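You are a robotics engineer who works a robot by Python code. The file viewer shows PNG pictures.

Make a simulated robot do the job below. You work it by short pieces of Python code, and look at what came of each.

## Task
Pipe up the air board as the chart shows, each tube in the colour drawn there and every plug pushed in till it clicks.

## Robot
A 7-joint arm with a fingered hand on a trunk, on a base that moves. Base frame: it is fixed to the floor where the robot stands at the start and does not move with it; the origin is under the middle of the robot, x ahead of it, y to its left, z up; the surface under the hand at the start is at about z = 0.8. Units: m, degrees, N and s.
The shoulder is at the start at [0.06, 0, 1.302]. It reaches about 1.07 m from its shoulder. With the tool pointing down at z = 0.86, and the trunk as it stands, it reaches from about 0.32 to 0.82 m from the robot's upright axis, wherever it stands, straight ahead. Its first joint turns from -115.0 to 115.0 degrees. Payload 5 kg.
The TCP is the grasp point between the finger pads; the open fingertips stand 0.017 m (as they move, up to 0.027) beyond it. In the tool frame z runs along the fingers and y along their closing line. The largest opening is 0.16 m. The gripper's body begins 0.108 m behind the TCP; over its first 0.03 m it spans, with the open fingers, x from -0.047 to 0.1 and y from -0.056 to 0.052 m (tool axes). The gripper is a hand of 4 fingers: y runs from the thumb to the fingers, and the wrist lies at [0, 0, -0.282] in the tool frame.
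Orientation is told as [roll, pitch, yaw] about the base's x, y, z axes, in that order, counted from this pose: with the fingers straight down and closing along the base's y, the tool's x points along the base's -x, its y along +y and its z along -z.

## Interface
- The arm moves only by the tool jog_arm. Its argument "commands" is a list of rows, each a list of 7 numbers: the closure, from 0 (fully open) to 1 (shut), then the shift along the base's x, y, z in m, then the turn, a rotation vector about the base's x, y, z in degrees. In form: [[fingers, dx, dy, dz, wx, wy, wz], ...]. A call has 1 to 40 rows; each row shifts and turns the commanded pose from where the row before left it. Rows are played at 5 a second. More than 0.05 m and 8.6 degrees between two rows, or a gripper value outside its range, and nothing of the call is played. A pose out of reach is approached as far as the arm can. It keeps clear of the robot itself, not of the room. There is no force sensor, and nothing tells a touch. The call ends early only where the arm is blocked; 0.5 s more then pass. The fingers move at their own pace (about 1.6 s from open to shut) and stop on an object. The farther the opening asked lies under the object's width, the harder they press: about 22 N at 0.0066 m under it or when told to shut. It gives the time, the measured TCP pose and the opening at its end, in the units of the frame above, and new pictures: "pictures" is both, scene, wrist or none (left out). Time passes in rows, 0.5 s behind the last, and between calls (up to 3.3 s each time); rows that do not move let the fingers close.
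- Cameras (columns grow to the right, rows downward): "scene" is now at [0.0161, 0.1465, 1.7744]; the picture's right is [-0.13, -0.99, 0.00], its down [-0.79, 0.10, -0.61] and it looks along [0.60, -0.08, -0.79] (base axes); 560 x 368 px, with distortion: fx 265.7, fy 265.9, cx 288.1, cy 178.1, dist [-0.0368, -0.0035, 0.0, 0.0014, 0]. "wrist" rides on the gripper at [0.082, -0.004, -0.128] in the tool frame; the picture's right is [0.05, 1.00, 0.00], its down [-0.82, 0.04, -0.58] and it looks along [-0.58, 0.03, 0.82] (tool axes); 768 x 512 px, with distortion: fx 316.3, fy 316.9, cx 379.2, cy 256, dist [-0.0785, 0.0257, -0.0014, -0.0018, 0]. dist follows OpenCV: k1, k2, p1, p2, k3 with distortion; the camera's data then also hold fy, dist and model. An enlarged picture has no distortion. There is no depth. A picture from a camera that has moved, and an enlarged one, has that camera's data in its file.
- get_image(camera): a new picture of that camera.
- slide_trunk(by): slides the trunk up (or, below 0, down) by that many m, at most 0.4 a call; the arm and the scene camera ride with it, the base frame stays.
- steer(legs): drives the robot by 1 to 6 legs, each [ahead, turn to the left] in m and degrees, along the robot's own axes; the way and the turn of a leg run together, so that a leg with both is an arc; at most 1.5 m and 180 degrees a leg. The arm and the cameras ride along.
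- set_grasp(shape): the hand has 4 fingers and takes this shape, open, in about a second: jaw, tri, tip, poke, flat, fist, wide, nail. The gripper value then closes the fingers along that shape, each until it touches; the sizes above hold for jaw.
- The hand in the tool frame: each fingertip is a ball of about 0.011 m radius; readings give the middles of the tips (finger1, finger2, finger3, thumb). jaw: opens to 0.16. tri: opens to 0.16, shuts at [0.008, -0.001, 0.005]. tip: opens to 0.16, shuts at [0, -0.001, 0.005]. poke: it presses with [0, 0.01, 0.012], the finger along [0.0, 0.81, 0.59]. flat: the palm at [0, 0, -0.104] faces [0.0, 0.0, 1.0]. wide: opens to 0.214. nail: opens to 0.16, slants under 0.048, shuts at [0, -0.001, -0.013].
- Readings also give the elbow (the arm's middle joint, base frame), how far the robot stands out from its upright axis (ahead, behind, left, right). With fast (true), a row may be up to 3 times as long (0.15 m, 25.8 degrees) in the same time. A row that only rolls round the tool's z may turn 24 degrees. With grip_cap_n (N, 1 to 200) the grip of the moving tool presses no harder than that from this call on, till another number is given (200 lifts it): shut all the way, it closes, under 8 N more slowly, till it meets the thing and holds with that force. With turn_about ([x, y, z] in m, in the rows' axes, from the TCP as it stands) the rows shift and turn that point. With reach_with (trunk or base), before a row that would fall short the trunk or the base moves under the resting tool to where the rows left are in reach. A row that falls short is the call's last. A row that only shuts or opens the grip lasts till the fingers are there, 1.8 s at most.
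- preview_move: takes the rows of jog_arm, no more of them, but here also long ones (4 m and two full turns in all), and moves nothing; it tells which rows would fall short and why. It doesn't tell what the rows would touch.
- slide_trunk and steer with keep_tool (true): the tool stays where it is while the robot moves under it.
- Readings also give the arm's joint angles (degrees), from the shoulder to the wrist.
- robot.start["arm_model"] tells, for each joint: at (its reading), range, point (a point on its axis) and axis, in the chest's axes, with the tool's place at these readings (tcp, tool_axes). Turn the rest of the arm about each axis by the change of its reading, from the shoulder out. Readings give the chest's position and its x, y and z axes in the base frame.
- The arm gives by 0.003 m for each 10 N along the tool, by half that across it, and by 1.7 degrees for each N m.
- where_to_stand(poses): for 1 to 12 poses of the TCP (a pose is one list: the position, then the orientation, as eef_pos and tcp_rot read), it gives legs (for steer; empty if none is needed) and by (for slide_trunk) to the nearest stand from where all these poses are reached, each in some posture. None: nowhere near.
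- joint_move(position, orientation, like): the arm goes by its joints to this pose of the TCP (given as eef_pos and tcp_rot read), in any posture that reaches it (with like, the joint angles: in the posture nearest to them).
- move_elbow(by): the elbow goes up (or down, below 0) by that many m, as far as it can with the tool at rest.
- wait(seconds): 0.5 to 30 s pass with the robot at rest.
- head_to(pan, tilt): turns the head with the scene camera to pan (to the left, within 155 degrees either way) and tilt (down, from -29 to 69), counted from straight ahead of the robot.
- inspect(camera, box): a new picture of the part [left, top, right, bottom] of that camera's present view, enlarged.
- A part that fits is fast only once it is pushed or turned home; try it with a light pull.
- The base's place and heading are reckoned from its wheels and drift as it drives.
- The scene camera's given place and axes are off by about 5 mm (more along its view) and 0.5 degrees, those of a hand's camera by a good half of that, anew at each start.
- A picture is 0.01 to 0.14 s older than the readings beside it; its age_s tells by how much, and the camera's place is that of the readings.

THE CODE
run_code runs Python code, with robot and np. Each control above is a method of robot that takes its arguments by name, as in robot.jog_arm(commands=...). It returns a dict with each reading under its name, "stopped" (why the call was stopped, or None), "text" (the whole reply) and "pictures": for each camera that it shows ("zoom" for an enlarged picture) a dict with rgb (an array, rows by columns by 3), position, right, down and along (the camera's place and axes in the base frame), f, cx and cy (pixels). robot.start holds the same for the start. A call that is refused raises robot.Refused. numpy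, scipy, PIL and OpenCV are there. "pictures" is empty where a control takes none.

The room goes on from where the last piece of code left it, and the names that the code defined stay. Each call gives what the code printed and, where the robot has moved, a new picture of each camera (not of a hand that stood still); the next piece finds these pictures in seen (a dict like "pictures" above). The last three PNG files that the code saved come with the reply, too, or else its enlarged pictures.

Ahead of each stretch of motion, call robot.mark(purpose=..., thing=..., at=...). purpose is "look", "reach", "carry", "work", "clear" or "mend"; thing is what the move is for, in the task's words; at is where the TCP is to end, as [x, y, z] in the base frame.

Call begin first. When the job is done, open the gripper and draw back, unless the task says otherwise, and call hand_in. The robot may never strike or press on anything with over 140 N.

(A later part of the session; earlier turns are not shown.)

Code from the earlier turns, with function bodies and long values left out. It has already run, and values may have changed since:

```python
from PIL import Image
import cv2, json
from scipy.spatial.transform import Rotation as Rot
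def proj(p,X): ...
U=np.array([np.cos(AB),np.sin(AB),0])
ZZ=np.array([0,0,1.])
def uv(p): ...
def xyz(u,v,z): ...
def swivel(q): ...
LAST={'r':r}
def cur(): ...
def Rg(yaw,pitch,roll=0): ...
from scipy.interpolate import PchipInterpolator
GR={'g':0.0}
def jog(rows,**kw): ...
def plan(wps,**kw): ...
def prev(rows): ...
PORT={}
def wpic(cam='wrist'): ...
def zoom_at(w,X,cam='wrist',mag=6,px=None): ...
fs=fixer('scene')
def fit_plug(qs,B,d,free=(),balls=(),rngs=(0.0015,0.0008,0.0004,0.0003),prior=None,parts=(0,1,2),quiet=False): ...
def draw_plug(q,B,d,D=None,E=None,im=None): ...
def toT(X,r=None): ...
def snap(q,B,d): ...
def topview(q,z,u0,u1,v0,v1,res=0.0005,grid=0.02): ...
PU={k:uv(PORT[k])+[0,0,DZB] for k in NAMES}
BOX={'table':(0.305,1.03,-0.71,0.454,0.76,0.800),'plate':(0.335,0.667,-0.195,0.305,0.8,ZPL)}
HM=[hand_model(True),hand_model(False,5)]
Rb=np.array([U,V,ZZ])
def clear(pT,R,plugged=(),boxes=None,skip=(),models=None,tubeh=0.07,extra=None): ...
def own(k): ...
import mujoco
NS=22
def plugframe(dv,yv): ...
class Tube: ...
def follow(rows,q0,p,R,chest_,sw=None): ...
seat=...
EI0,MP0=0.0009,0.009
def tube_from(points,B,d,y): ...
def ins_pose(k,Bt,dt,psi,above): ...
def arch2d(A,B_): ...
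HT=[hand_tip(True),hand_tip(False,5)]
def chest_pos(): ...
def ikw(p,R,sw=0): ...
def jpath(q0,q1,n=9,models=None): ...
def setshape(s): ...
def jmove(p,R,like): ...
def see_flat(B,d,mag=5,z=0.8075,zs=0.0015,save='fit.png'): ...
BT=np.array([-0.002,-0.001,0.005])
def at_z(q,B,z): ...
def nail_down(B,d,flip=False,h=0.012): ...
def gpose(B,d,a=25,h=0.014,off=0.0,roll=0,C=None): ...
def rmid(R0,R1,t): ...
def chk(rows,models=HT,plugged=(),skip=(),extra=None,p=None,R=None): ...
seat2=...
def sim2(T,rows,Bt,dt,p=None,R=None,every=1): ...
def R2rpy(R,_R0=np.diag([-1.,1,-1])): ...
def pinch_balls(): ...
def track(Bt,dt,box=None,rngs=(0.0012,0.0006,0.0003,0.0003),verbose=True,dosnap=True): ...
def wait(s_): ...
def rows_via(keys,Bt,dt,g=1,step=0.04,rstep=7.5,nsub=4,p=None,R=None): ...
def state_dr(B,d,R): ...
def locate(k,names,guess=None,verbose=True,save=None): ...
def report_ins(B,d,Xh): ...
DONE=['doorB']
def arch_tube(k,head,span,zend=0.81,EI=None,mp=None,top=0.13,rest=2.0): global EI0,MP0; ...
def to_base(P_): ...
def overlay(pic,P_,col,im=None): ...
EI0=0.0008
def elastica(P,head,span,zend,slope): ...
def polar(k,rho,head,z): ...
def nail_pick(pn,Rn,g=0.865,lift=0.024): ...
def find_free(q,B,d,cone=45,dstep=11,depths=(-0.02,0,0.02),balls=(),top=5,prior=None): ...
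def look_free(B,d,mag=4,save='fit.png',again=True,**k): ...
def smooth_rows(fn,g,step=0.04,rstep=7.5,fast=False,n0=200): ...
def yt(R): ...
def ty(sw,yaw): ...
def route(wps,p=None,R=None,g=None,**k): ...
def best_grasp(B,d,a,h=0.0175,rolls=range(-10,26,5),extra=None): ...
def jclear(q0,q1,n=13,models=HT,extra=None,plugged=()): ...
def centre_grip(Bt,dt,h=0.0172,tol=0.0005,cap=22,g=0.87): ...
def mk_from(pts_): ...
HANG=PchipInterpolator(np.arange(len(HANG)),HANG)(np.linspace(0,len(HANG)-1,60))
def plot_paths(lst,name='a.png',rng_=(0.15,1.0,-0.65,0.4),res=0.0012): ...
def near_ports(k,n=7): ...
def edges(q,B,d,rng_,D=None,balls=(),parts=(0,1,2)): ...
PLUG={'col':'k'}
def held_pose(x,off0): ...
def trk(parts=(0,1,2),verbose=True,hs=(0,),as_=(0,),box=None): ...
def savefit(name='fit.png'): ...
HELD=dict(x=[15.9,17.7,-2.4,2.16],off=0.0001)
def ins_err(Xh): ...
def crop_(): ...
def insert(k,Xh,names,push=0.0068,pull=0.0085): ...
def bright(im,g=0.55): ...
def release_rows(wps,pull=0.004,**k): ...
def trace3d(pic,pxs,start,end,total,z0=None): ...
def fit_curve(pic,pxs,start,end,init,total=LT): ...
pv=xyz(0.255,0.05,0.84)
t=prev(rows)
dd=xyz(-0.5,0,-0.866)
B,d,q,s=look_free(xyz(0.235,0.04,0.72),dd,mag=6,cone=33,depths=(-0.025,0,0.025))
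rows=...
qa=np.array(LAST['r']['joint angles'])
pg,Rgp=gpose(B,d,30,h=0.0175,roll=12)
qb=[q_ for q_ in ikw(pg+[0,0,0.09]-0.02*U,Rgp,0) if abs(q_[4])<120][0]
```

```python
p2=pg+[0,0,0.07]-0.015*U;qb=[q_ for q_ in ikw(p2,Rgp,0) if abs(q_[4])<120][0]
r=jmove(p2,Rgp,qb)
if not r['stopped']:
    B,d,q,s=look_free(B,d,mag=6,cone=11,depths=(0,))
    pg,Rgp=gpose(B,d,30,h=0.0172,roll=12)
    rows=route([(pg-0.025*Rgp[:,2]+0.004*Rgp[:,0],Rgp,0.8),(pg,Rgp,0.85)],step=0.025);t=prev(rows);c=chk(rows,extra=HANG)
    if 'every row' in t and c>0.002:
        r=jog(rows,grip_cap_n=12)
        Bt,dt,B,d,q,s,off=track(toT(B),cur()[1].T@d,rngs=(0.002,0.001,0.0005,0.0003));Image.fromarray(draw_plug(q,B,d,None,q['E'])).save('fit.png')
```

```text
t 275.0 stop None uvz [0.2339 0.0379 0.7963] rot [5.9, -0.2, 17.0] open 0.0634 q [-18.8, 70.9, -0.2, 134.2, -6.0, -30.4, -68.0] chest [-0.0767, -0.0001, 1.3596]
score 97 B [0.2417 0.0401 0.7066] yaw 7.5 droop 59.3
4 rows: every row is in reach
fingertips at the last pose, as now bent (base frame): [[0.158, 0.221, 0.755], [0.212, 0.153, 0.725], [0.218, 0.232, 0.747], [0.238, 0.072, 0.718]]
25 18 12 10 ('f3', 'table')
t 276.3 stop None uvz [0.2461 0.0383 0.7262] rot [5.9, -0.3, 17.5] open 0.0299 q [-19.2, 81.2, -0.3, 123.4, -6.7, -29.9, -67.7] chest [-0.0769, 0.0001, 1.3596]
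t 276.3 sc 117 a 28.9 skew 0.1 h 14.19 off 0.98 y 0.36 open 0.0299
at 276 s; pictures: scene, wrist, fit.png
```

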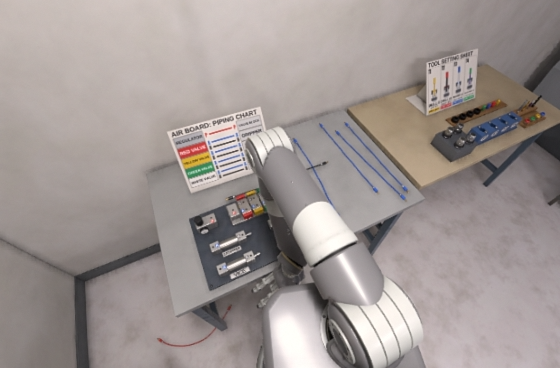

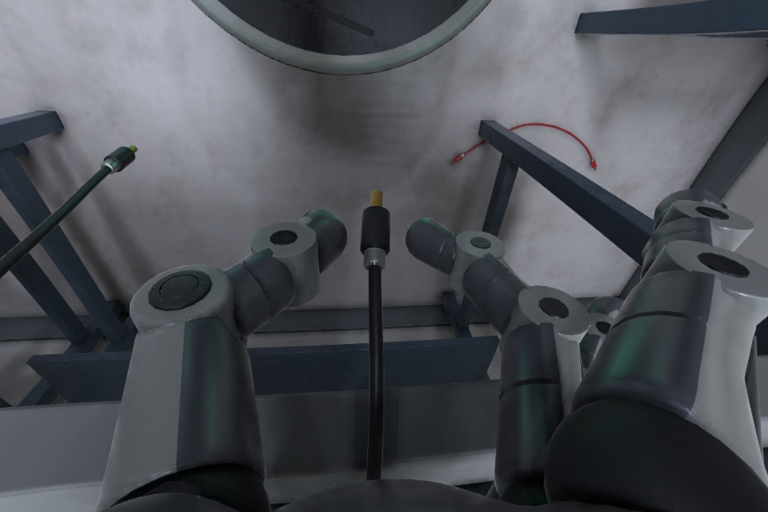

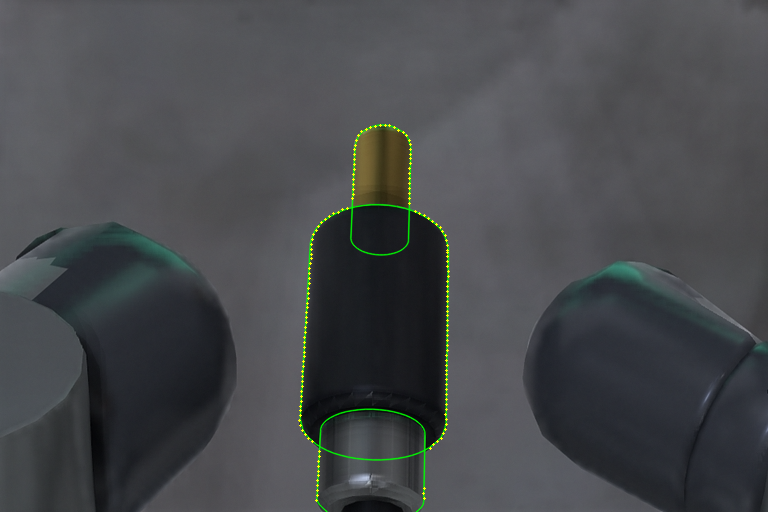

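```python
def centre_grip(Bt,dt,h=0.0175,tol=0.0006,cap=22,g=0.87):
    for i in range(3):
        hh=(Bt-BT)@dt;off=Bt-hh*dt-BT;n=np.cross([0,1,0],dt);sk=np.degrees(np.arcsin(dt[1]))
        if abs(off@n+0.0001)<tol and abs(hh-h)<0.001 and abs(off[1]-0.0005)<0.002 and abs(sk)<3: break
        p,R=cur();B_=p+R@Bt;d_=R@dt
        d0=dt*[1,0,1];d0/=np.linalg.norm(d0);ax=np.cross(d0,dt);Rn=R@Rot.from_rotvec(ax).as_matrix() if abs(sk)>1.5 else R
        pn=B_-h*d_-Rn@(BT+[0,0.0005,0]-0.0001*n)
        jog(plan([(pn,Rn,g)],step=0.01,rstep=5),grip_cap_n=12)
        Bt,dt,B_,d_,q,s,o_=track(toT(B_),cur()[1].T@d_)
    hh=(Bt-BT)@dt;off=(Bt-hh*dt-BT)@np.cross([0,1,0],dt)
    jog(([[g,0,0,0,0,0,0]] if GR['g']<0.84 else [])+[[1,0,0,0,0,0,0]],grip_cap_n=cap)
    HELD.clear();HELD.update(x=[hh*1e3-1.2,np.degrees(np.arctan2(dt[0],dt[2])),np.degrees(np.arcsin(dt[1]))-1.5,2.0],off=off+0.0003)
    B_,d_=trk(hs=(0,0.8));savefit();return B_,d_
def two_ended(k,pts_):
    """model tube from the held plug through pts_ to the plug seated in port k"""
    P=PU[k];T=tube_from(np.vstack([pts_,P+[0,0,0.06],P+[0,0,0.03],P]),uv(HELD['B']),Rb@HELD['d'],Rb@cur()[1][:,1]) if False else None
    B_,d_,y_=uv(HELD['B']),Rb@HELD['d'],Rb@cur()[1][:,1]
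    T=Tube(B_,d_,y_,EI0,MP0,mu=0.8);I=np.vstack([B_-0.03*d_,B_-0.045*d_,pts_,P+[0,0,0.05],P+[0,0,0.03]]);s_=np.r_[0,np.cumsum(np.linalg.norm(np.diff(I,axis=0),axis=1))]
    Q=np.vstack([PchipInterpolator(s_/s_[-1],I)(np.linspace(0,1,NS+1)),P]);F=plugframe(d_,y_)
    for i in range(NS+1):
        t_=F.T@(Q[i+1]-Q[i]);t_/=np.linalg.norm(t_);ax=np.cross([1,0,0],t_);an=np.arctan2(np.linalg.norm(ax),t_[0]);rr=Rot.from_rotvec(ax/(np.linalg.norm(ax)+1e-12)*an)
        T.d.qpos[7+4*i:11+4*i]=np.roll(rr.as_quat(),1);F=F@rr.as_matrix()
    T.m.opt.viscosity=0.02;mujoco.mj_forward(T.m,T.d)
    T.d.mocap_pos[1]=T.d.xpos[-1];T.d.mocap_quat[1]=T.d.xquat[-1];T.d.eq_active[1]=1;T.i=1;T.go(P,np.array([0,0,-1.]),F[:,1],0.5);T.i=0;T.rest(0.5);return T
B,d=centre_grip(Bt,dt);Bt,dt=HELD['Bt'],HELD['dt']
p,R=cur();k0=state_dr(B,d,R);print(k0[1:]);Xh=PORT['viceB'].copy()
keys=[k0,(xyz(0.235,0.05,0.82),-12,58,16),(xyz(0.30,0.095,0.905),-22,76,32),(Xh+[0,0,0.023],-32,90,47)]
rows=rows_via(keys,Bt,dt);t=prev(rows);c=chk(rows,skip=own('viceB'),extra=HANG,plugged=DONE)
print(follow(rows,LAST['r']['joint angles'],*cur(),chest_pos())[::3].round(0))
P_=sim2(two_ended('grnB',[[0.303,0.03,0.805],[0.42,0.01,0.875],[0.55,-0.02,0.945]]),rows,Bt,dt)
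```

```text
t 277.1 stop None uvz [0.2501 0.0378 0.7299] rot [5.9, -0.4, 17.4] open 0.0207 q [-19.1, 80.5, -0.3, 123.8, -6.9, -29.7, -67.7] chest [-0.0768, 0.0001, 1.3596]
t 277.1 sc 107 a 29.0 skew 0.1 h 17.50 off 0.60 y 0.42 open 0.0207
t 277.4 stop None uvz [0.2484 0.0378 0.73  ] rot [5.9, -0.4, 17.4] open 0.0207 q [-19.0, 80.6, -0.4, 123.9, -7.0, -29.8, -67.7] chest [-0.0768, 0.0001, 1.3596]
t 277.4 sc 112 a 28.9 skew 0.1 h 18.20 off 0.40 y 0.63 open 0.0207
t 278.7 stop None uvz [0.2483 0.0377 0.7299] rot [5.9, -0.4, 17.4] open 0.0106 q [-19.0, 80.6, -0.4, 123.9, -7.0, -29.8, -67.7] chest [-0.0768, 0.0001, 1.3596]
t 278.7 sc 67 n [39, 42, 22] h 17.05 a 29.8 skew -1.7 y 2.90
(np.float64(-7.57222532873061), np.float64(60.4207478093308), np.float64(9.000095901125883))
10 rows: every row is in reach
fingertips at the last pose, as now bent (base frame): [[0.233, 0.31, 0.888], [0.313, 0.245, 0.891], [0.277, 0.337, 0.917], [0.328, 0.22, 0.892]]
14 21 34 63 78 93 92 73 52 36 ('f3', 'table')
[[-18.  78.   0. 126.  -8. -28. -68.   1.]
 [-12.  60.   4. 139. -16. -23. -69.   1.]
 [-22.  50.   3. 147.  -2. -42. -69.   0.]
 [-33.  59.   0. 139.  14. -56. -73.   1.]]
hinge mNm [4. 4. 4. 4. 4. 5. 5. 4. 3. 3. 3.]
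other [-1. -1. -1. -1. -2. -3. -3. -3. -3. -3. -3.]
end [ 0.607 -0.029  0.861] [ 0. -0. -1.] top [0.497 0.047 1.05 ]
at 279 s; pictures: scene, wrist, fit.png
```

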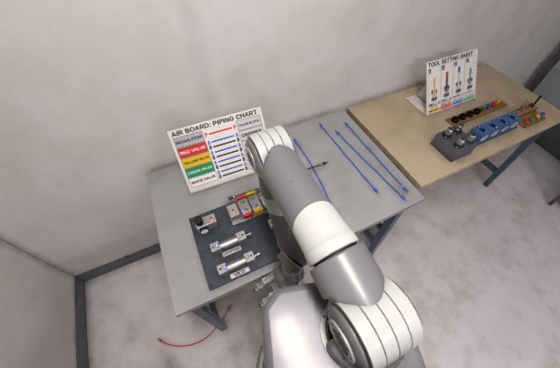

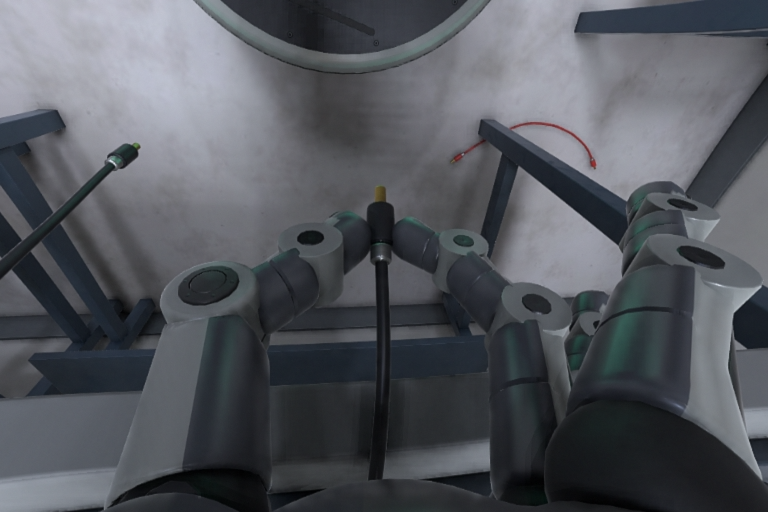

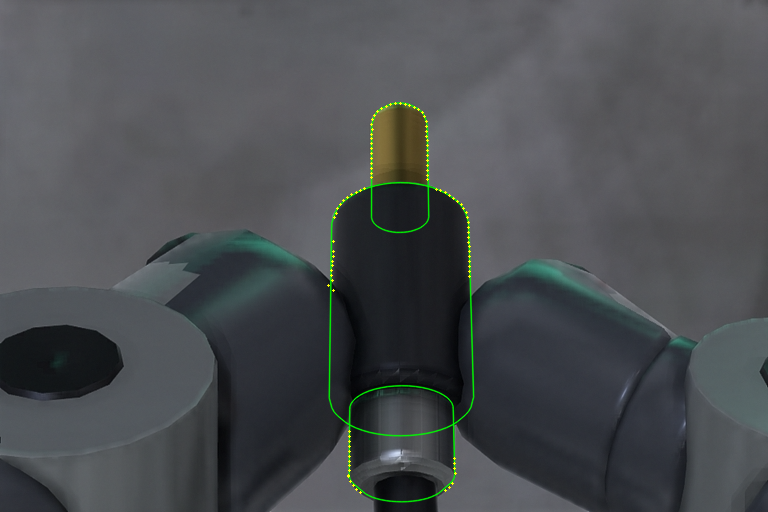

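```python
keys=[k0,(xyz(0.24,0.05,0.815),-12,56,16),(xyz(0.315,0.098,0.897),-22,72,32),(Xh+[0,0,0.023],-32,90,47)]
rows=rows_via(keys,Bt,dt);t=prev(rows);c=chk(rows,skip=own('viceB'),extra=HANG,plugged=DONE)
def hover(k,rows,names,what):
    global Xh
    p,R=cur();robot.mark(purpose='carry',thing=what,at=list(map(float,p+np.array(rows)[:,1:4].sum(0))))
    r=jog(rows,grip_cap_n=22)
    x0=HELD['x'].copy();trk(as_=(0,-4,4));savefit()
    X2=locate(k,names,Xh)
    if X2 is not None: Xh=X2
    report_ins(HELD['B'],HELD['d'],Xh)
    return r['stopped'] is None and X2 is not None and HELD['s']>30 and abs(HELD['x'][1]-x0[1])<5 and abs(HELD['x'][0]-x0[0])<1
if 'every row' in t and c>0.005:
    good=hover('viceB',rows,['viceA','stopB','stopA','gripA','doorA'],'free black plug to VICE port B');print(good)
```

```text
10 rows: every row is in reach
fingertips at the last pose, as now bent (base frame): [[0.233, 0.31, 0.888], [0.313, 0.245, 0.891], [0.277, 0.337, 0.917], [0.328, 0.219, 0.892]]
12 16 31 57 69 81 72 61 49 36 ('f3', 'table')
t 281.2 stop None uvz [0.376  0.1213 0.895 ] rot [2.0, -29.3, 32.6] open 0.0106 q [-32.6, 58.9, 0.6, 138.9, 12.7, -55.0, -74.0] chest [-0.078, 0.0004, 1.3608]
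t 281.2 sc 56 n [40, 46, 23] h 16.83 a 30.3 skew -1.8 y 2.87
seen [('viceB', np.float64(3.55)), ('viceA', np.float64(3.49)), ('gripA', np.float64(3.52)), ('doorA', np.float64(3.5))] shift [-0.03 -0.37  0.53] rot [ 0.03 -0.08 -0.06] sd [0.14 0.1  0.15] chi 1.7
tip-hole fwd 1.09 left -0.42 up 10.52 | tilt pin fwd -0.9 left -0.0 | gap 23.42
True
at 281 s; pictures: scene, wrist, fit.png
```

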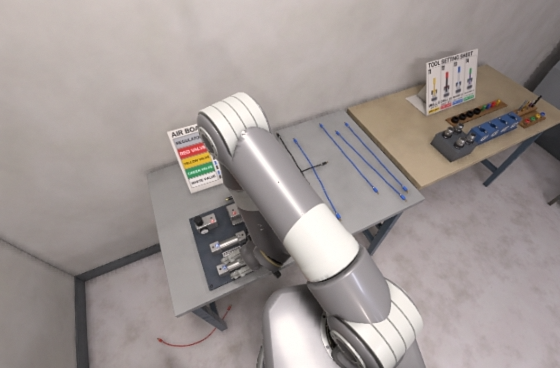

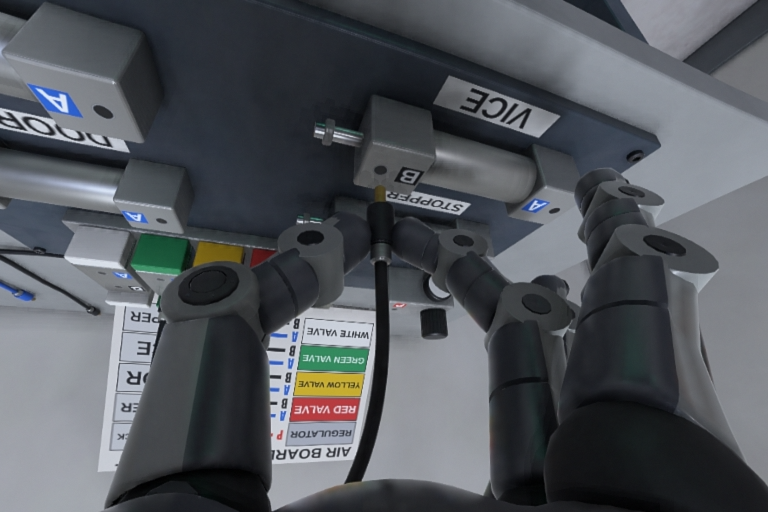

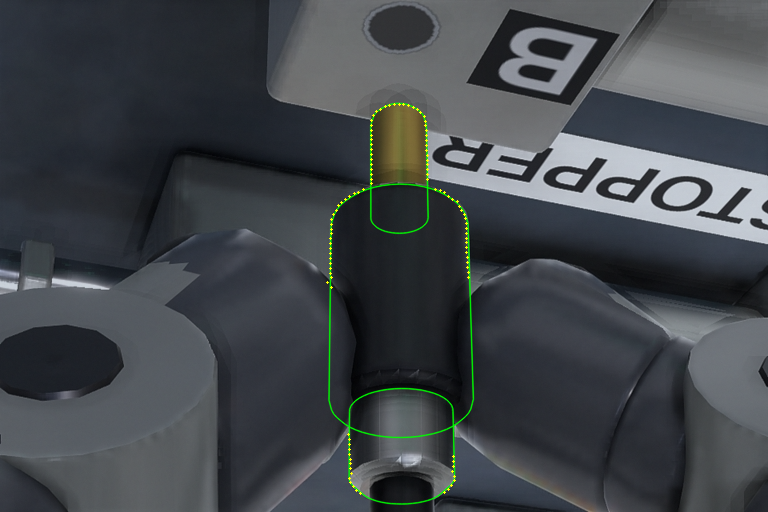

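```python
def crop_(seat_=None):
    im=bright(HELD['q']['rgb'],0.65)
    im=draw_plug(HELD['q'],HELD['B'],HELD['d'],None,None,im=im) if seat_ is None else draw_plug(HELD['q'],seat_,-ZZ,im=im)
    return im[30:400,250:540]
def insert(k,Xh,names,push=0.0075,pull=0.0112):
    ims=[];nb=[j for j in names if j!=k]
    def done(ok):
        Image.fromarray(np.hstack(ims)).save('fit.png');return ok,Xh
    def meas(parts,seat=False,**kw):
        X2=locate(k,nb,Xh,verbose=False);X2=Xh if X2 is None else X2;trk(parts=parts,**kw);report_ins(HELD['B'],HELD['d'],X2);ims.append(crop_(X2 if seat else None));return X2
    robot.mark(purpose='work',thing='push the plug into '+k+' till it clicks, and try it',at=list(map(float,Xh-cur()[1]@HELD['Bt'])))
    for i in range(3):
        e=ins_err(Xh)
        if np.hypot(*e[:2])<0.0009 and e[2]<0.004: break
        p,R=cur();d=HELD['d'];Rn=R
        if d[2]>-np.cos(np.radians(3)):
            ax=np.cross(d,-ZZ);Rn=Rot.from_rotvec(ax).as_matrix()@R
        tipT=HELD['Bt']+0.0129*HELD['dt'];tgt=Xh+[0,0,0.002 if Rn is R else 0.003]-Rn@tipT
        jog(plan([(tgt,Rn,1)],step=0.006,rstep=4),grip_cap_n=22);Xh=meas((0,1,2))
    e=ins_err(Xh)
    if np.hypot(*e[:2])>0.0011: print('not aligned');return done(False)
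    h0,a0=HELD['x'][:2];dz=-0.0045-e[2]
    jog([[1,-0.7*e[0],-0.7*e[1],dz*0.3,0,0,0],[1,0,0,dz*0.35,0,0,0],[1,0,0,dz*0.35,0,0,0]],grip_cap_n=22);Xh=meas((1,2));e=ins_err(Xh)
    if e[2]>-0.0025 or abs(HELD['x'][1]-a0)>4.5: print('did not enter');return done(False)
    dz=-push-(HELD['B']-Xh)[2]
    jog([[1,0,0,dz/4,0,0,0]]*4,grip_cap_n=22);Xh=meas((1,2),True);g1=(HELD['B']-Xh)[2];z1=cur()[0][2]-Xh[2]
    if g1>0.0012: print('not home');return done(False)
    jog([[1,0,0,pull/3,0,0,0]]*3,grip_cap_n=22);Xh=meas((1,2),True,hs=(0,1));g2=(HELD['B']-Xh)[2];z2=cur()[0][2]-Xh[2]
    print('pull: plug moved %.2f mm, hand rose %.2f mm'%((g2-g1)*1e3,(z2-z1)*1e3));ok=g2-g1<0.0008 and z2-z1<0.003
    if ok and k not in DONE: DONE.append(k)
    return done(ok)
ok,Xh=insert('viceB',Xh,['viceA','gripA','doorA']);print(ok)
```

```text
t 282.1 stop None uvz [0.3729 0.1196 0.886 ] rot [2.0, -29.4, 32.5] open 0.0106 q [-32.6, 60.6, 0.6, 138.2, 13.2, -56.3, -73.6] chest [-0.078, 0.0004, 1.3608]
t 282.1 sc 52 n [41, 42, 21] h 16.84 a 30.5 skew -1.9 y 2.91
tip-hole fwd -0.82 left -0.80 up 2.13 | tilt pin fwd -1.1 left -0.1 | gap 15.03
t 282.5 stop None uvz [0.3738 0.1219 0.8856] rot [2.0, -29.4, 32.5] open 0.0106 q [-32.7, 60.7, 0.7, 138.1, 13.3, -56.2, -73.7] chest [-0.078, 0.0004, 1.3608]
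t 282.5 sc 52 n [40, 42, 21] h 16.84 a 30.5 skew -1.9 y 2.90
tip-hole fwd -0.45 left -0.56 up 1.85 | tilt pin fwd -1.1 left -0.1 | gap 14.75
t 283.4 stop None uvz [0.3745 0.1227 0.8803] rot [2.0, -29.4, 32.5] open 0.0106 q [-32.9, 61.6, 0.7, 137.4, 13.7, -56.5, -73.6] chest [-0.0779, 0.0001, 1.3608]
t 283.4 sc 33 n [33, 20] h 16.80 a 31.5 skew -2.6 y 2.87
tip-hole fwd 0.36 left 0.08 up -3.05 | tilt pin fwd -2.1 left -0.7 | gap 9.84
t 284.4 stop None uvz [0.3739 0.122  0.8682] rot [2.0, -29.7, 32.5] open 0.0114 q [-32.8, 63.8, 0.6, 136.1, 14.0, -58.0, -73.3] chest [-0.0784, -0.0001, 1.361]
t 284.4 sc 36 n [42, 21] h 16.11 a 31.6 skew -3.2 y 3.07
tip-hole fwd 0.42 left -0.08 up -13.63 | tilt pin fwd -2.0 left -1.4 | gap -0.74
t 285.2 stop None uvz [0.3744 0.1238 0.8705] rot [1.9, -29.2, 32.4] open 0.0106 q [-33.0, 63.2, 0.6, 136.5, 13.8, -57.2, -73.3] chest [-0.0754, 0.0008, 1.3606]
t 285.2 sc 33 n [41, 23] h 16.94 a 30.1 skew -2.7 y 2.81
tip-hole fwd 0.57 left 0.15 up -13.85 | tilt pin fwd -1.0 left -1.0 | gap -0.96
pull: plug moved -0.21 mm, hand rose 0.69 mm
True
at 285 s; pictures: scene, wrist, fit.png
```

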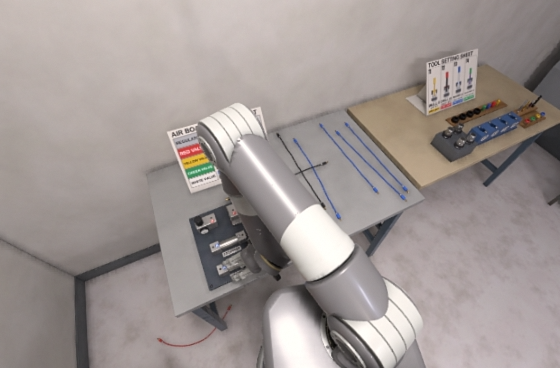

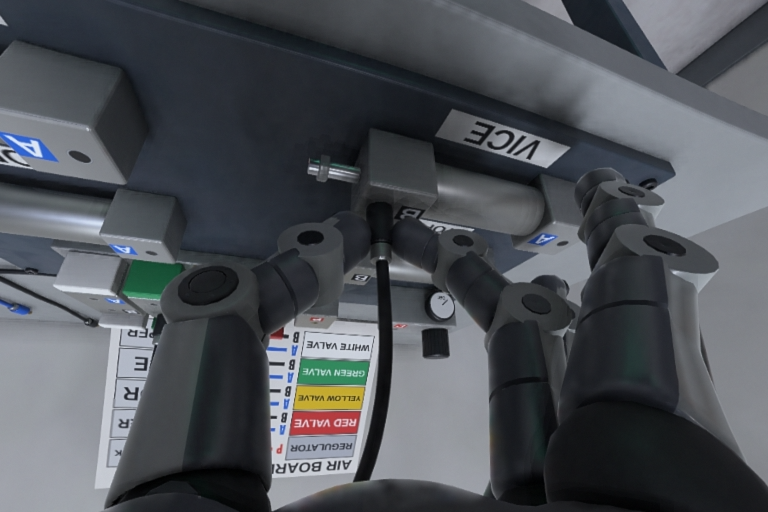

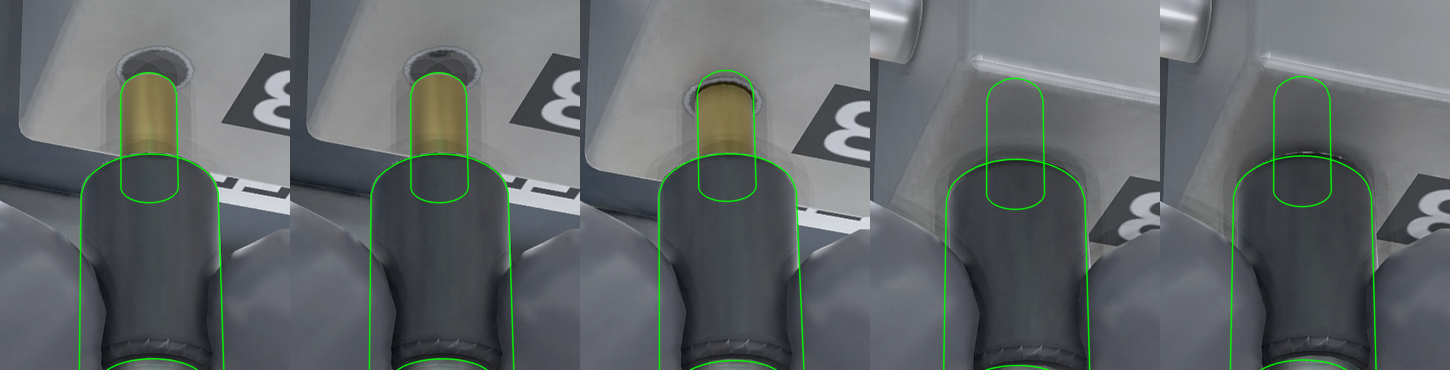

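```python
def scene_plug(u,v,head=180,col='b',save='b.png'):
    PLUG['col']=col
    d=xyz(np.cos(np.radians(head)),np.sin(np.radians(head)),0);B=xyz(u,v,0.8073)+0.011*d
    ws=fs(wpic('scene'));qs=fs(zoom_at(ws,B,cam='scene',mag=6));B=at_z(qs,snap(qs,B,d),0.8073)
    B,d,D_,E_=fit_plug([qs],B,d,rngs=(0.003,0.002,0.0012),prior=lambda b,d:np.array([d[2]*300,(b[2]-0.8073)/0.0001]),quiet=True)
    c=proj(qs,B).round().astype(int);im=draw_plug(qs,B,d);Image.fromarray(cv2.resize(cv2.getRectSubPix(im,(220,160),(float(c[0]),float(c[1]))),None,fx=3,fy=3,interpolation=cv2.INTER_CUBIC)).save(save)
    print('B',uv(B),'yaw %.1f'%np.degrees(np.arctan2(-d[1],-d[0])));return B,d
B,d=scene_plug(0.437,-0.523)
pn,Rn=nail_down(B,d)
p,R=cur();pc=p+[0,0,0.004]
rows=route([(pc+0.02*R[:,0]-0.035*R[:,2],R,0.2),(xyz(0.31,-0.05,0.93),Rg(25,-10),0.6),(xyz(0.36,-0.35,0.90),Rg(18,0),0.85),(pn+[0,0,0.022],Rn,0.85)],p=pc,R=R,g=0,step=0.047,rstep=7)
t=prev(rows);chk(rows,models=HM,extra=HANG,plugged=DONE,p=pc,R=R);print(follow(rows,LAST['r']['joint angles'],*cur(),chest_pos())[::3].round(0))
```

```text
B [ 0.4255 -0.5221  0.8073] yaw 18.9
17 rows: every row is in reach
fingertips at the last pose, as now bent (base frame): [[0.514, -0.279, 0.814], [0.569, -0.348, 0.812], [0.571, -0.263, 0.815], [0.579, -0.377, 0.815]]
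18 42 37 38 59 65 59 54 22 14 31 71 75 58 38 16 5 ('f1', 'table')
[[ -34.   62.    1.  140.   16.  -60.  -73.    1.]
 [ -22.   49.   -7.  145.   -7.  -36.  -75.    1.]
 [   2.   47.   -5.  136.  -35.  -12.  -77.    1.]
 [  33.   53.   14.  118.  -53.   16.  -89.    1.]
 [  45.   65.   23.   94.  -53.   35. -112.    1.]
 [  45.   84.   26.   59.  -52.   52. -135.    1.]]
at 285 s; pictures: scene, wrist, b.png
```

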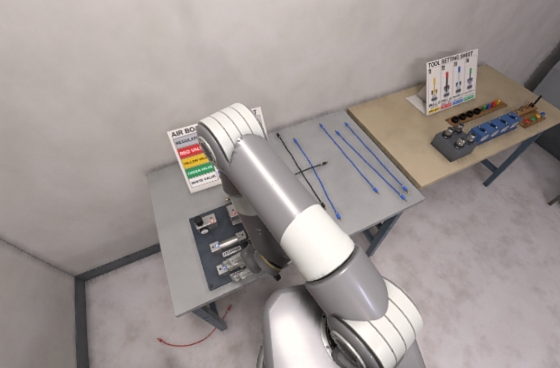

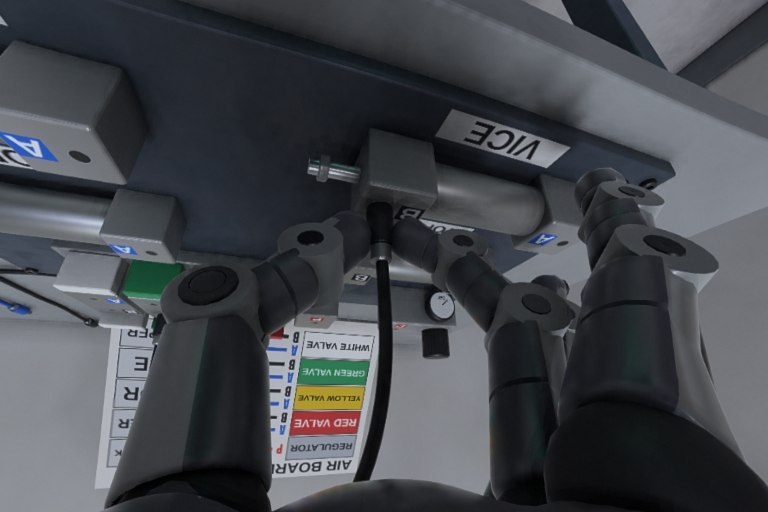

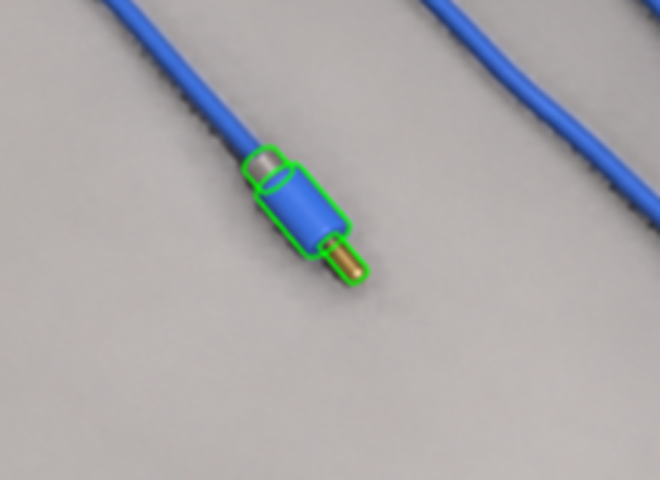

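```python
robot.mark(purpose='clear',thing='plug in VICE port B',at=list(map(float,cur()[0])))
r=setshape('nail');p,R=cur()
robot.mark(purpose='reach',thing='first blue tube, near plug',at=list(map(float,pn)))
rows=route([(p+0.02*R[:,0]-0.035*R[:,2],R,0.2),(xyz(0.31,-0.05,0.935),Rg(25,-10),0.6),(xyz(0.36,-0.35,0.90),Rg(18,0),0.85),(pn+[0,0,0.022],Rn,0.85)],step=0.047,rstep=7)
t=prev(rows)
if 'every row' in t:
    r=jog(rows,grip_cap_n=12)
    B,d,yaw,q=see_flat(B,d);B=at_z(q,B,0.8073);print(uv(B));seat(toT(B),cur()[1].T@d)
```

```text
17 rows: every row is in reach
fingertips at the last pose, as now bent (base frame): [[0.507, -0.258, 0.83], [0.546, -0.28, 0.812], [0.562, -0.235, 0.834], [0.601, -0.442, 0.813]]
t 290.1 stop None uvz [ 0.4342 -0.5213  0.8184] rot [0.3, 0.0, 18.8] open 0.024 q [42.5, 87.7, 24.3, 49.9, -48.2, 56.1, -141.3] chest [-0.0767, 0.0003, 1.3612]
score 137 B [ 0.4249 -0.5203  0.808 ] d [-0.9999 -0.0105  0.0005] yaw 18.6
[ 0.4252 -0.5202  0.8073]
a 90.0 skew 0.2 h 11.9 offset [ 0.   2.3 25.4]
at 290 s; pictures: scene, wrist, fit.png
```

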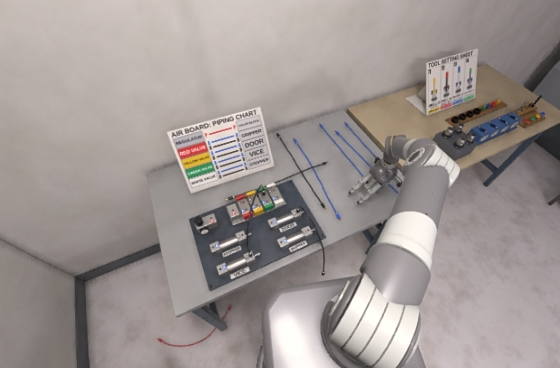

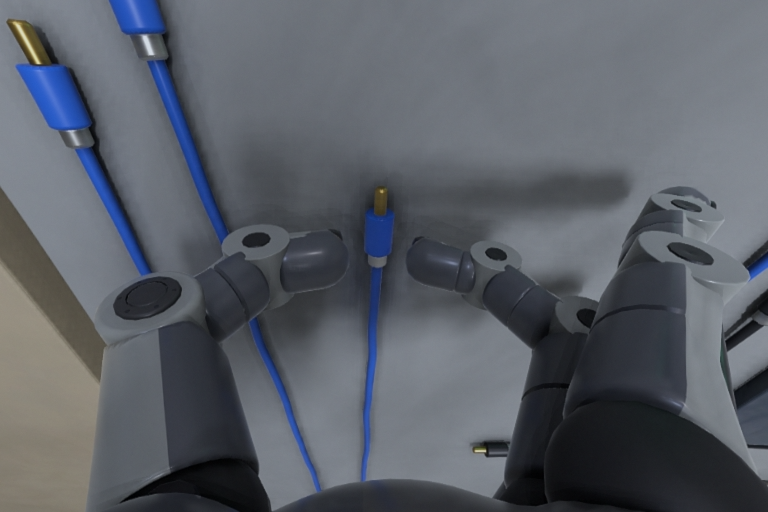

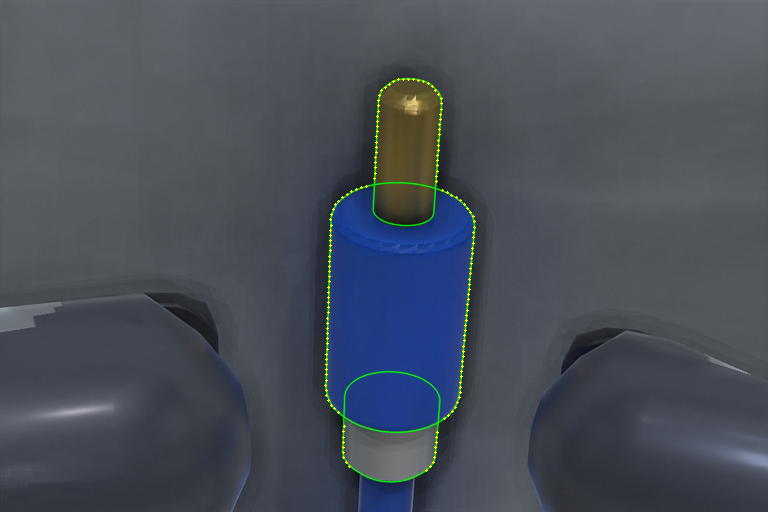

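```python
pn,Rn=nail_down(B,d);ok=nail_pick(pn,Rn)
def to_edge(wps,pe,Re,what):
    robot.mark(purpose='carry',thing=what+' over the front edge, for an end-on grip',at=list(map(float,pe)))
    rows=route(wps+[(pe+0.016*U+[0,0,0.02],Re,1),(pe,Re,1)],step=0.035);t=prev(rows);chk(rows,models=HM)
    if 'every row' not in t: return False
    r=jog(rows,grip_cap_n=5)
    if r['opening']<0.005 or r['stopped']: return False
    setshape('tip');wait(0.5);return True
if ok:
    pe=xyz(0.217,-0.445,0.794)
    ok=to_edge([(xyz(0.35,-0.47,0.828),Rg(8,0),1)],pe,Rg(15,0),'first blue tube plug')
    if ok:
        dd=xyz(-np.cos(np.radians(33)),0,-np.sin(np.radians(33)))
        B,d,q,s=look_free(xyz(0.22,-0.445,0.76),dd,cone=33,depths=(0,))
        for a in (20,25): ro=best_grasp(B,d,a)
```

```text
t 292.2 stop None uvz [ 0.4336 -0.5163  0.7991] rot [0.7, -0.1, 18.7] open 0.0098 q [41.9, 90.4, 24.3, 47.4, -47.9, 55.8, -141.7] chest [-0.077, 0.0008, 1.3612]
[[-0.0003, 0.0137, -0.0118], [0.0002, -0.0196, -0.0138]]
t 293.4 stop None uvz [ 0.4333 -0.5187  0.8217] rot [-0.1, -0.1, 18.7] open 0.0085 q [42.3, 86.7, 23.8, 51.8, -48.0, 54.6, -139.7] chest [-0.0765, 0.0003, 1.3612]
9 rows: every row is in reach
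fingertips at the last pose, as now bent (base frame): [[0.288, -0.262, 0.794], [0.341, -0.343, 0.806], [0.347, -0.251, 0.792], [0.349, -0.373, 0.808]]
9 12 14 14 13 10 12 34 41 ('f1', 'table')
t 296.3 stop None uvz [ 0.2176 -0.4446  0.7958] rot [0.1, 0.1, 15.1] open 0.0083 q [55.8, 72.1, 13.1, 95.8, -50.5, 20.4, -118.0] chest [-0.0766, 0.0005, 1.3612]
score 146 B [ 0.2188 -0.4391  0.7586] yaw 11.5 droop 30.7
a 20 [(np.float64(-19.5), -10), (np.float64(-15.3), -5), (np.float64(-11.8), 0), (np.float64(-7.4), 5), (np.float64(-1.8), 10), (np.float64(1.3), 15), (np.float64(5.7), 20), (np.float64(7.1), 25)]
a 25 [(np.float64(-16.5), -10), (np.float64(-13.1), -5), (np.float64(-7.0), 0), (np.float64(-2.5), 5), (np.float64(1.2), 10), (np.float64(5.9), 15), (np.float64(10.9), 20), (np.float64(13.3), 25)]
at 299 s; pictures: scene, wrist, fit.png
```

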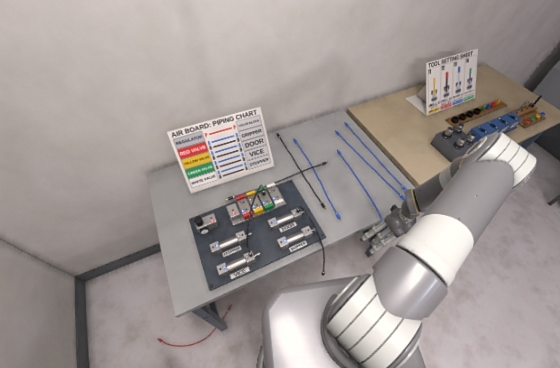

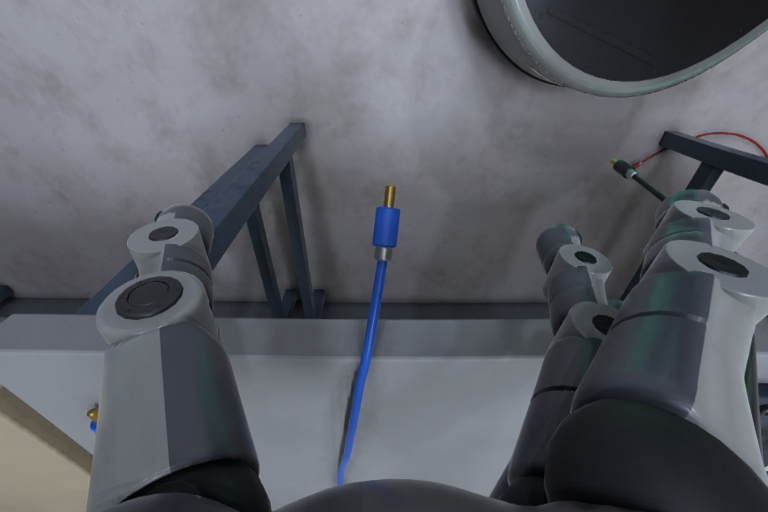

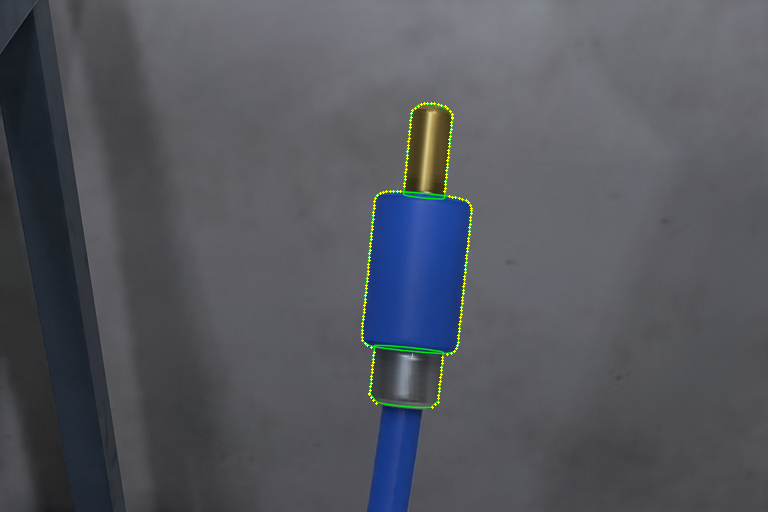

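```python
def go_grip(B,d,a,ro,what,via=None,h=0.0175,extra=None,minc=0.001):
    pg,Rgp=gpose(B,d,a,h=h,roll=ro);p,R=cur()
    wps=via(pg,Rgp) if via else [(0.45*p+0.55*pg+0.006*Rgp[:,0],rmid(R,Rgp,0.4),0.7)]
    rows=route(wps+[(pg,Rgp,0.86)],step=0.03,rstep=6.5);t=prev(rows);c=chk(rows,extra=extra)
    print(follow(rows,LAST['r']['joint angles'],*cur(),chest_pos())[-1].round(0))
    if 'every row' not in t or c<minc: return None
    robot.mark(purpose='reach',thing=what,at=list(map(float,pg)))
    r=jog(rows,grip_cap_n=12)
    if r['opening']>0.03: wait(0.5)
    Bt,dt,B,d,q,s,off=track(toT(B),cur()[1].T@d,rngs=(0.002,0.001,0.0005,0.0003))
    if s<85:
        B,d,q,s=look_free(B,d,mag=5,cone=22,depths=(0,));Bt=toT(B);dt=cur()[1].T@d;seat2(Bt,dt)
        if s<85: print('poor fit');return None
    return centre_grip(Bt,dt,h=h)
res=go_grip(B,d,23,20,'first blue tube, near plug')
if res:
    B,d=res;Bt,dt=HELD['Bt'],HELD['dt']
    ws=fs(wpic('scene'));qs=fs(zoom_at(ws,xyz(0.6,-0.3,0.81),cam='scene',mag=3));Image.fromarray(topview(qs,0.805,0.3,0.95,-0.7,0.15,res=0.001,grid=0.05)).save('c.png')
```

```text
8 rows: every row is in reach
fingertips at the last pose, as now bent (base frame): [[0.303, -0.25, 0.836], [0.324, -0.267, 0.793], [0.345, -0.222, 0.804], [0.391, -0.429, 0.741]]
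41 39 37 34 28 20 12 8 ('f3', 'table')
[  37.   97.    9.   46.  -56.   89. -160.    1.]
t 302.4 stop None uvz [ 0.2359 -0.441   0.7717] rot [20.4, 32.8, 33.5] open 0.0441 q [36.4, 96.5, 8.7, 46.0, -55.9, 88.4, -160.3] chest [-0.0767, 0.0003, 1.3612]
t 303.1 sc 104 a 21.9 skew 2.4 h 17.34 off -1.36 y 1.22 open 0.0264
t 303.8 stop None uvz [ 0.2357 -0.4419  0.7711] rot [22.0, 33.1, 32.3] open 0.0215 q [36.5, 98.7, 8.5, 41.4, -55.5, 92.6, -163.0] chest [-0.0766, 0.0004, 1.3612]
t 303.8 sc 99 a 21.9 skew -0.3 h 16.97 off -0.23 y -0.09 open 0.0215
t 305.1 stop None uvz [ 0.2357 -0.442   0.771 ] rot [22.1, 33.1, 32.4] open 0.0105 q [36.5, 98.7, 8.4, 41.5, -55.6, 92.6, -163.0] chest [-0.0765, 0.0003, 1.3612]
t 305.1 sc 61 n [34, 37, 25] h 15.67 a 21.0 skew -1.4 y 1.05
at 305 s; pictures: scene, wrist, fit.png, c.png
```

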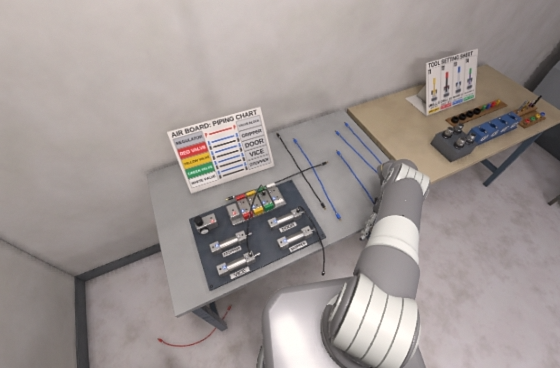

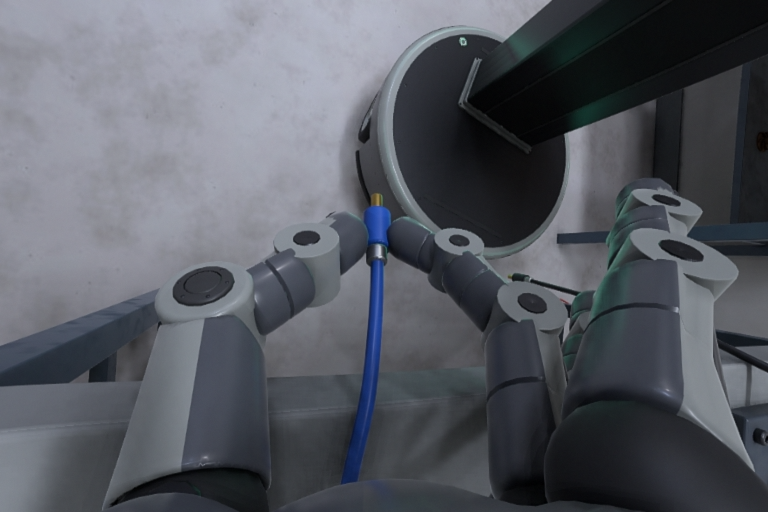

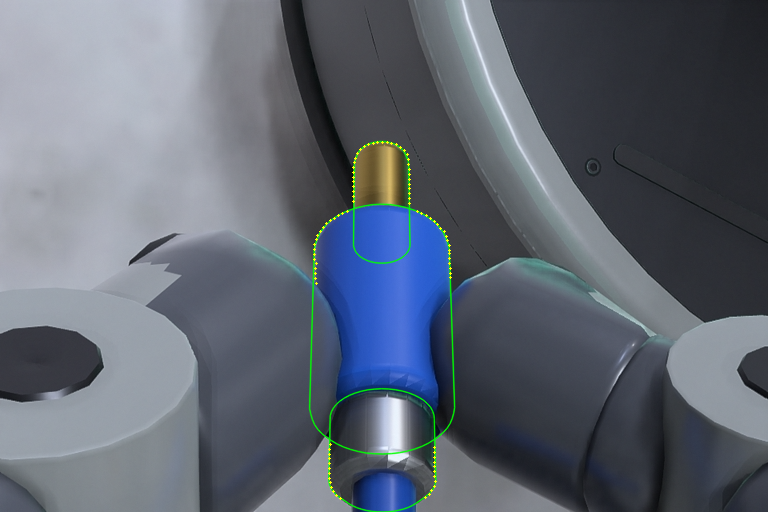

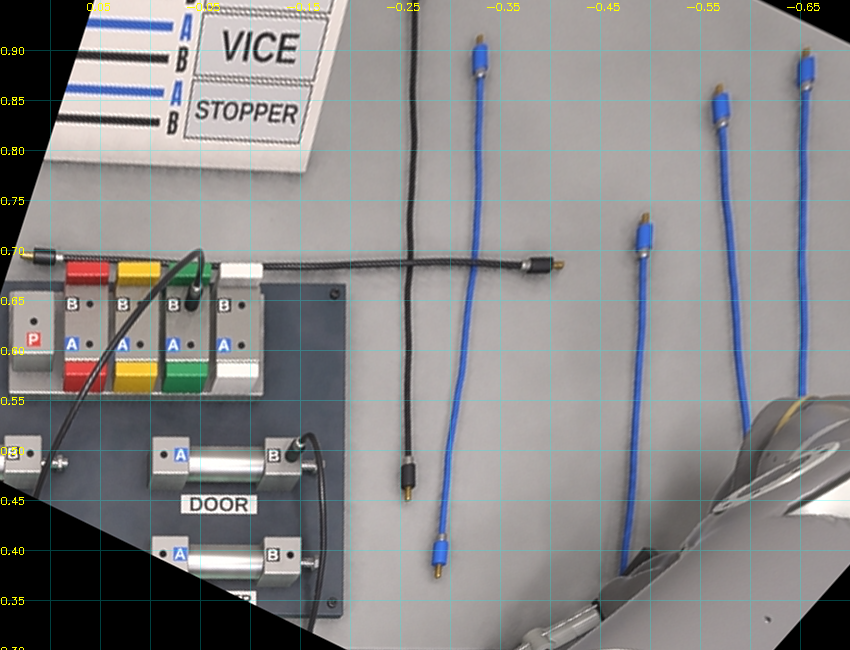

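```python
def dense(P_,n=60): return PchipInterpolator(np.arange(len(P_)),P_)(np.linspace(0,len(P_)-1,n))
OBS={'hang':HANG,'grnB':dense(arch2d(PU['grnB'],PU['viceB'])[0])}
def obs(*skip): return np.vstack([v for k,v in OBS.items() if k not in skip])
def psi_table(k,psis,skipobs=()):
    for psi in psis:
        pi_,Ri=ins_pose(k,HELD['Bt'],HELD['dt'],psi,0)
        c1=clear(uv(pi_),Ri,DONE,skip=own(k),models=HT);c2=clear(uv(pi_),Ri,boxes={'table':BOX['table']},models=HT,extra=obs(*skipobs))
        print(psi,'rigid %.1f %s %s'%(c1[0]*1e3,c1[1],c1[2]),'| soft %.1f %s %s'%(c2[0]*1e3,c2[1],c2[2]))
psi_table('grnA',(0,10,20,30,40))
p,R=cur();k0=state_dr(B,d,R);print(k0[1:]);Xh=PORT['grnA'].copy()
b2pts=[[0.303,-0.455,0.804],[0.4,-0.475,0.803],[0.55,-0.488,0.803],[0.72,-0.495,0.807]]
lst=[(v,(0,0,0)) for v in OBS.values()]
for fin,col in ((92,(255,0,0)),):
    keys=[k0,(xyz(0.265,-0.425,0.855),-8,35,25),(xyz(0.42,-0.27,0.955),-35,62,55),(xyz(0.535,-0.085,0.945),-65,85,85),(Xh+[0,0,0.023],-72,90,fin)]
    rows=rows_via(keys,Bt,dt);t=prev(rows);c=chk(rows,skip=own('grnA'),extra=obs(),plugged=DONE)
    print(follow(rows,LAST['r']['joint angles'],*cur(),chest_pos())[::4].round(0))
    P_=sim2(mk_from(b2pts),rows,Bt,dt);lst.append((P_,col))
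plot_paths(lst)
```

```text
0 rigid -1.1 f1 fcap | soft -12.6 palm tube
10 rigid 8.1 f1 fcap | soft -6.1 palm tube
20 rigid 19.0 thumb plug grnB | soft 0.1 palm tube
30 rigid 16.1 thumb plug grnB | soft 6.0 palm tube
40 rigid 12.3 thumb plug grnB | soft 11.6 palm tube
(np.float64(-8.490622228346735), np.float64(32.42373780568251), np.float64(20.97092524015105))
18 rows: every row is in reach
fingertips at the last pose, as now bent (base frame): [[0.456, 0.218, 0.899], [0.541, 0.16, 0.898], [0.498, 0.253, 0.922], [0.558, 0.136, 0.9]]
17 32 46 65 87 106 122 108 96 83 67 56 42 32 4 -6 -9 -3 ('f3', 'tube')
[[  37.   96.    9.   45.  -55.   92. -163.    1.]
 [  38.   77.   17.   63.  -50.   91. -165.    1.]
 [  46.   65.   32.   85.  -36.   67. -154.    1.]
 [  41.   59.   37.  106.  -29.   28. -132.    1.]
 [   6.   57.   17.  108.  -21.    0. -105.    1.]]
hinge mNm [ 6.  7.  6.  6.  6.  6.  6.  5.  5.  4.  4.  6.  6.  4.  3.  1.  0. -0. -0.]
other [ -3.  -4.  -5.  -6.  -8. -10. -11. -12. -13. -13. -14. -17. -19. -20. -20. -20. -19. -17. -17.]
end [ 0.707 -0.427  0.807] [ 0.32 -0.92 -0.21] top [ 0.587 -0.08   0.967]
at 305 s; pictures: scene, wrist, a.png
```

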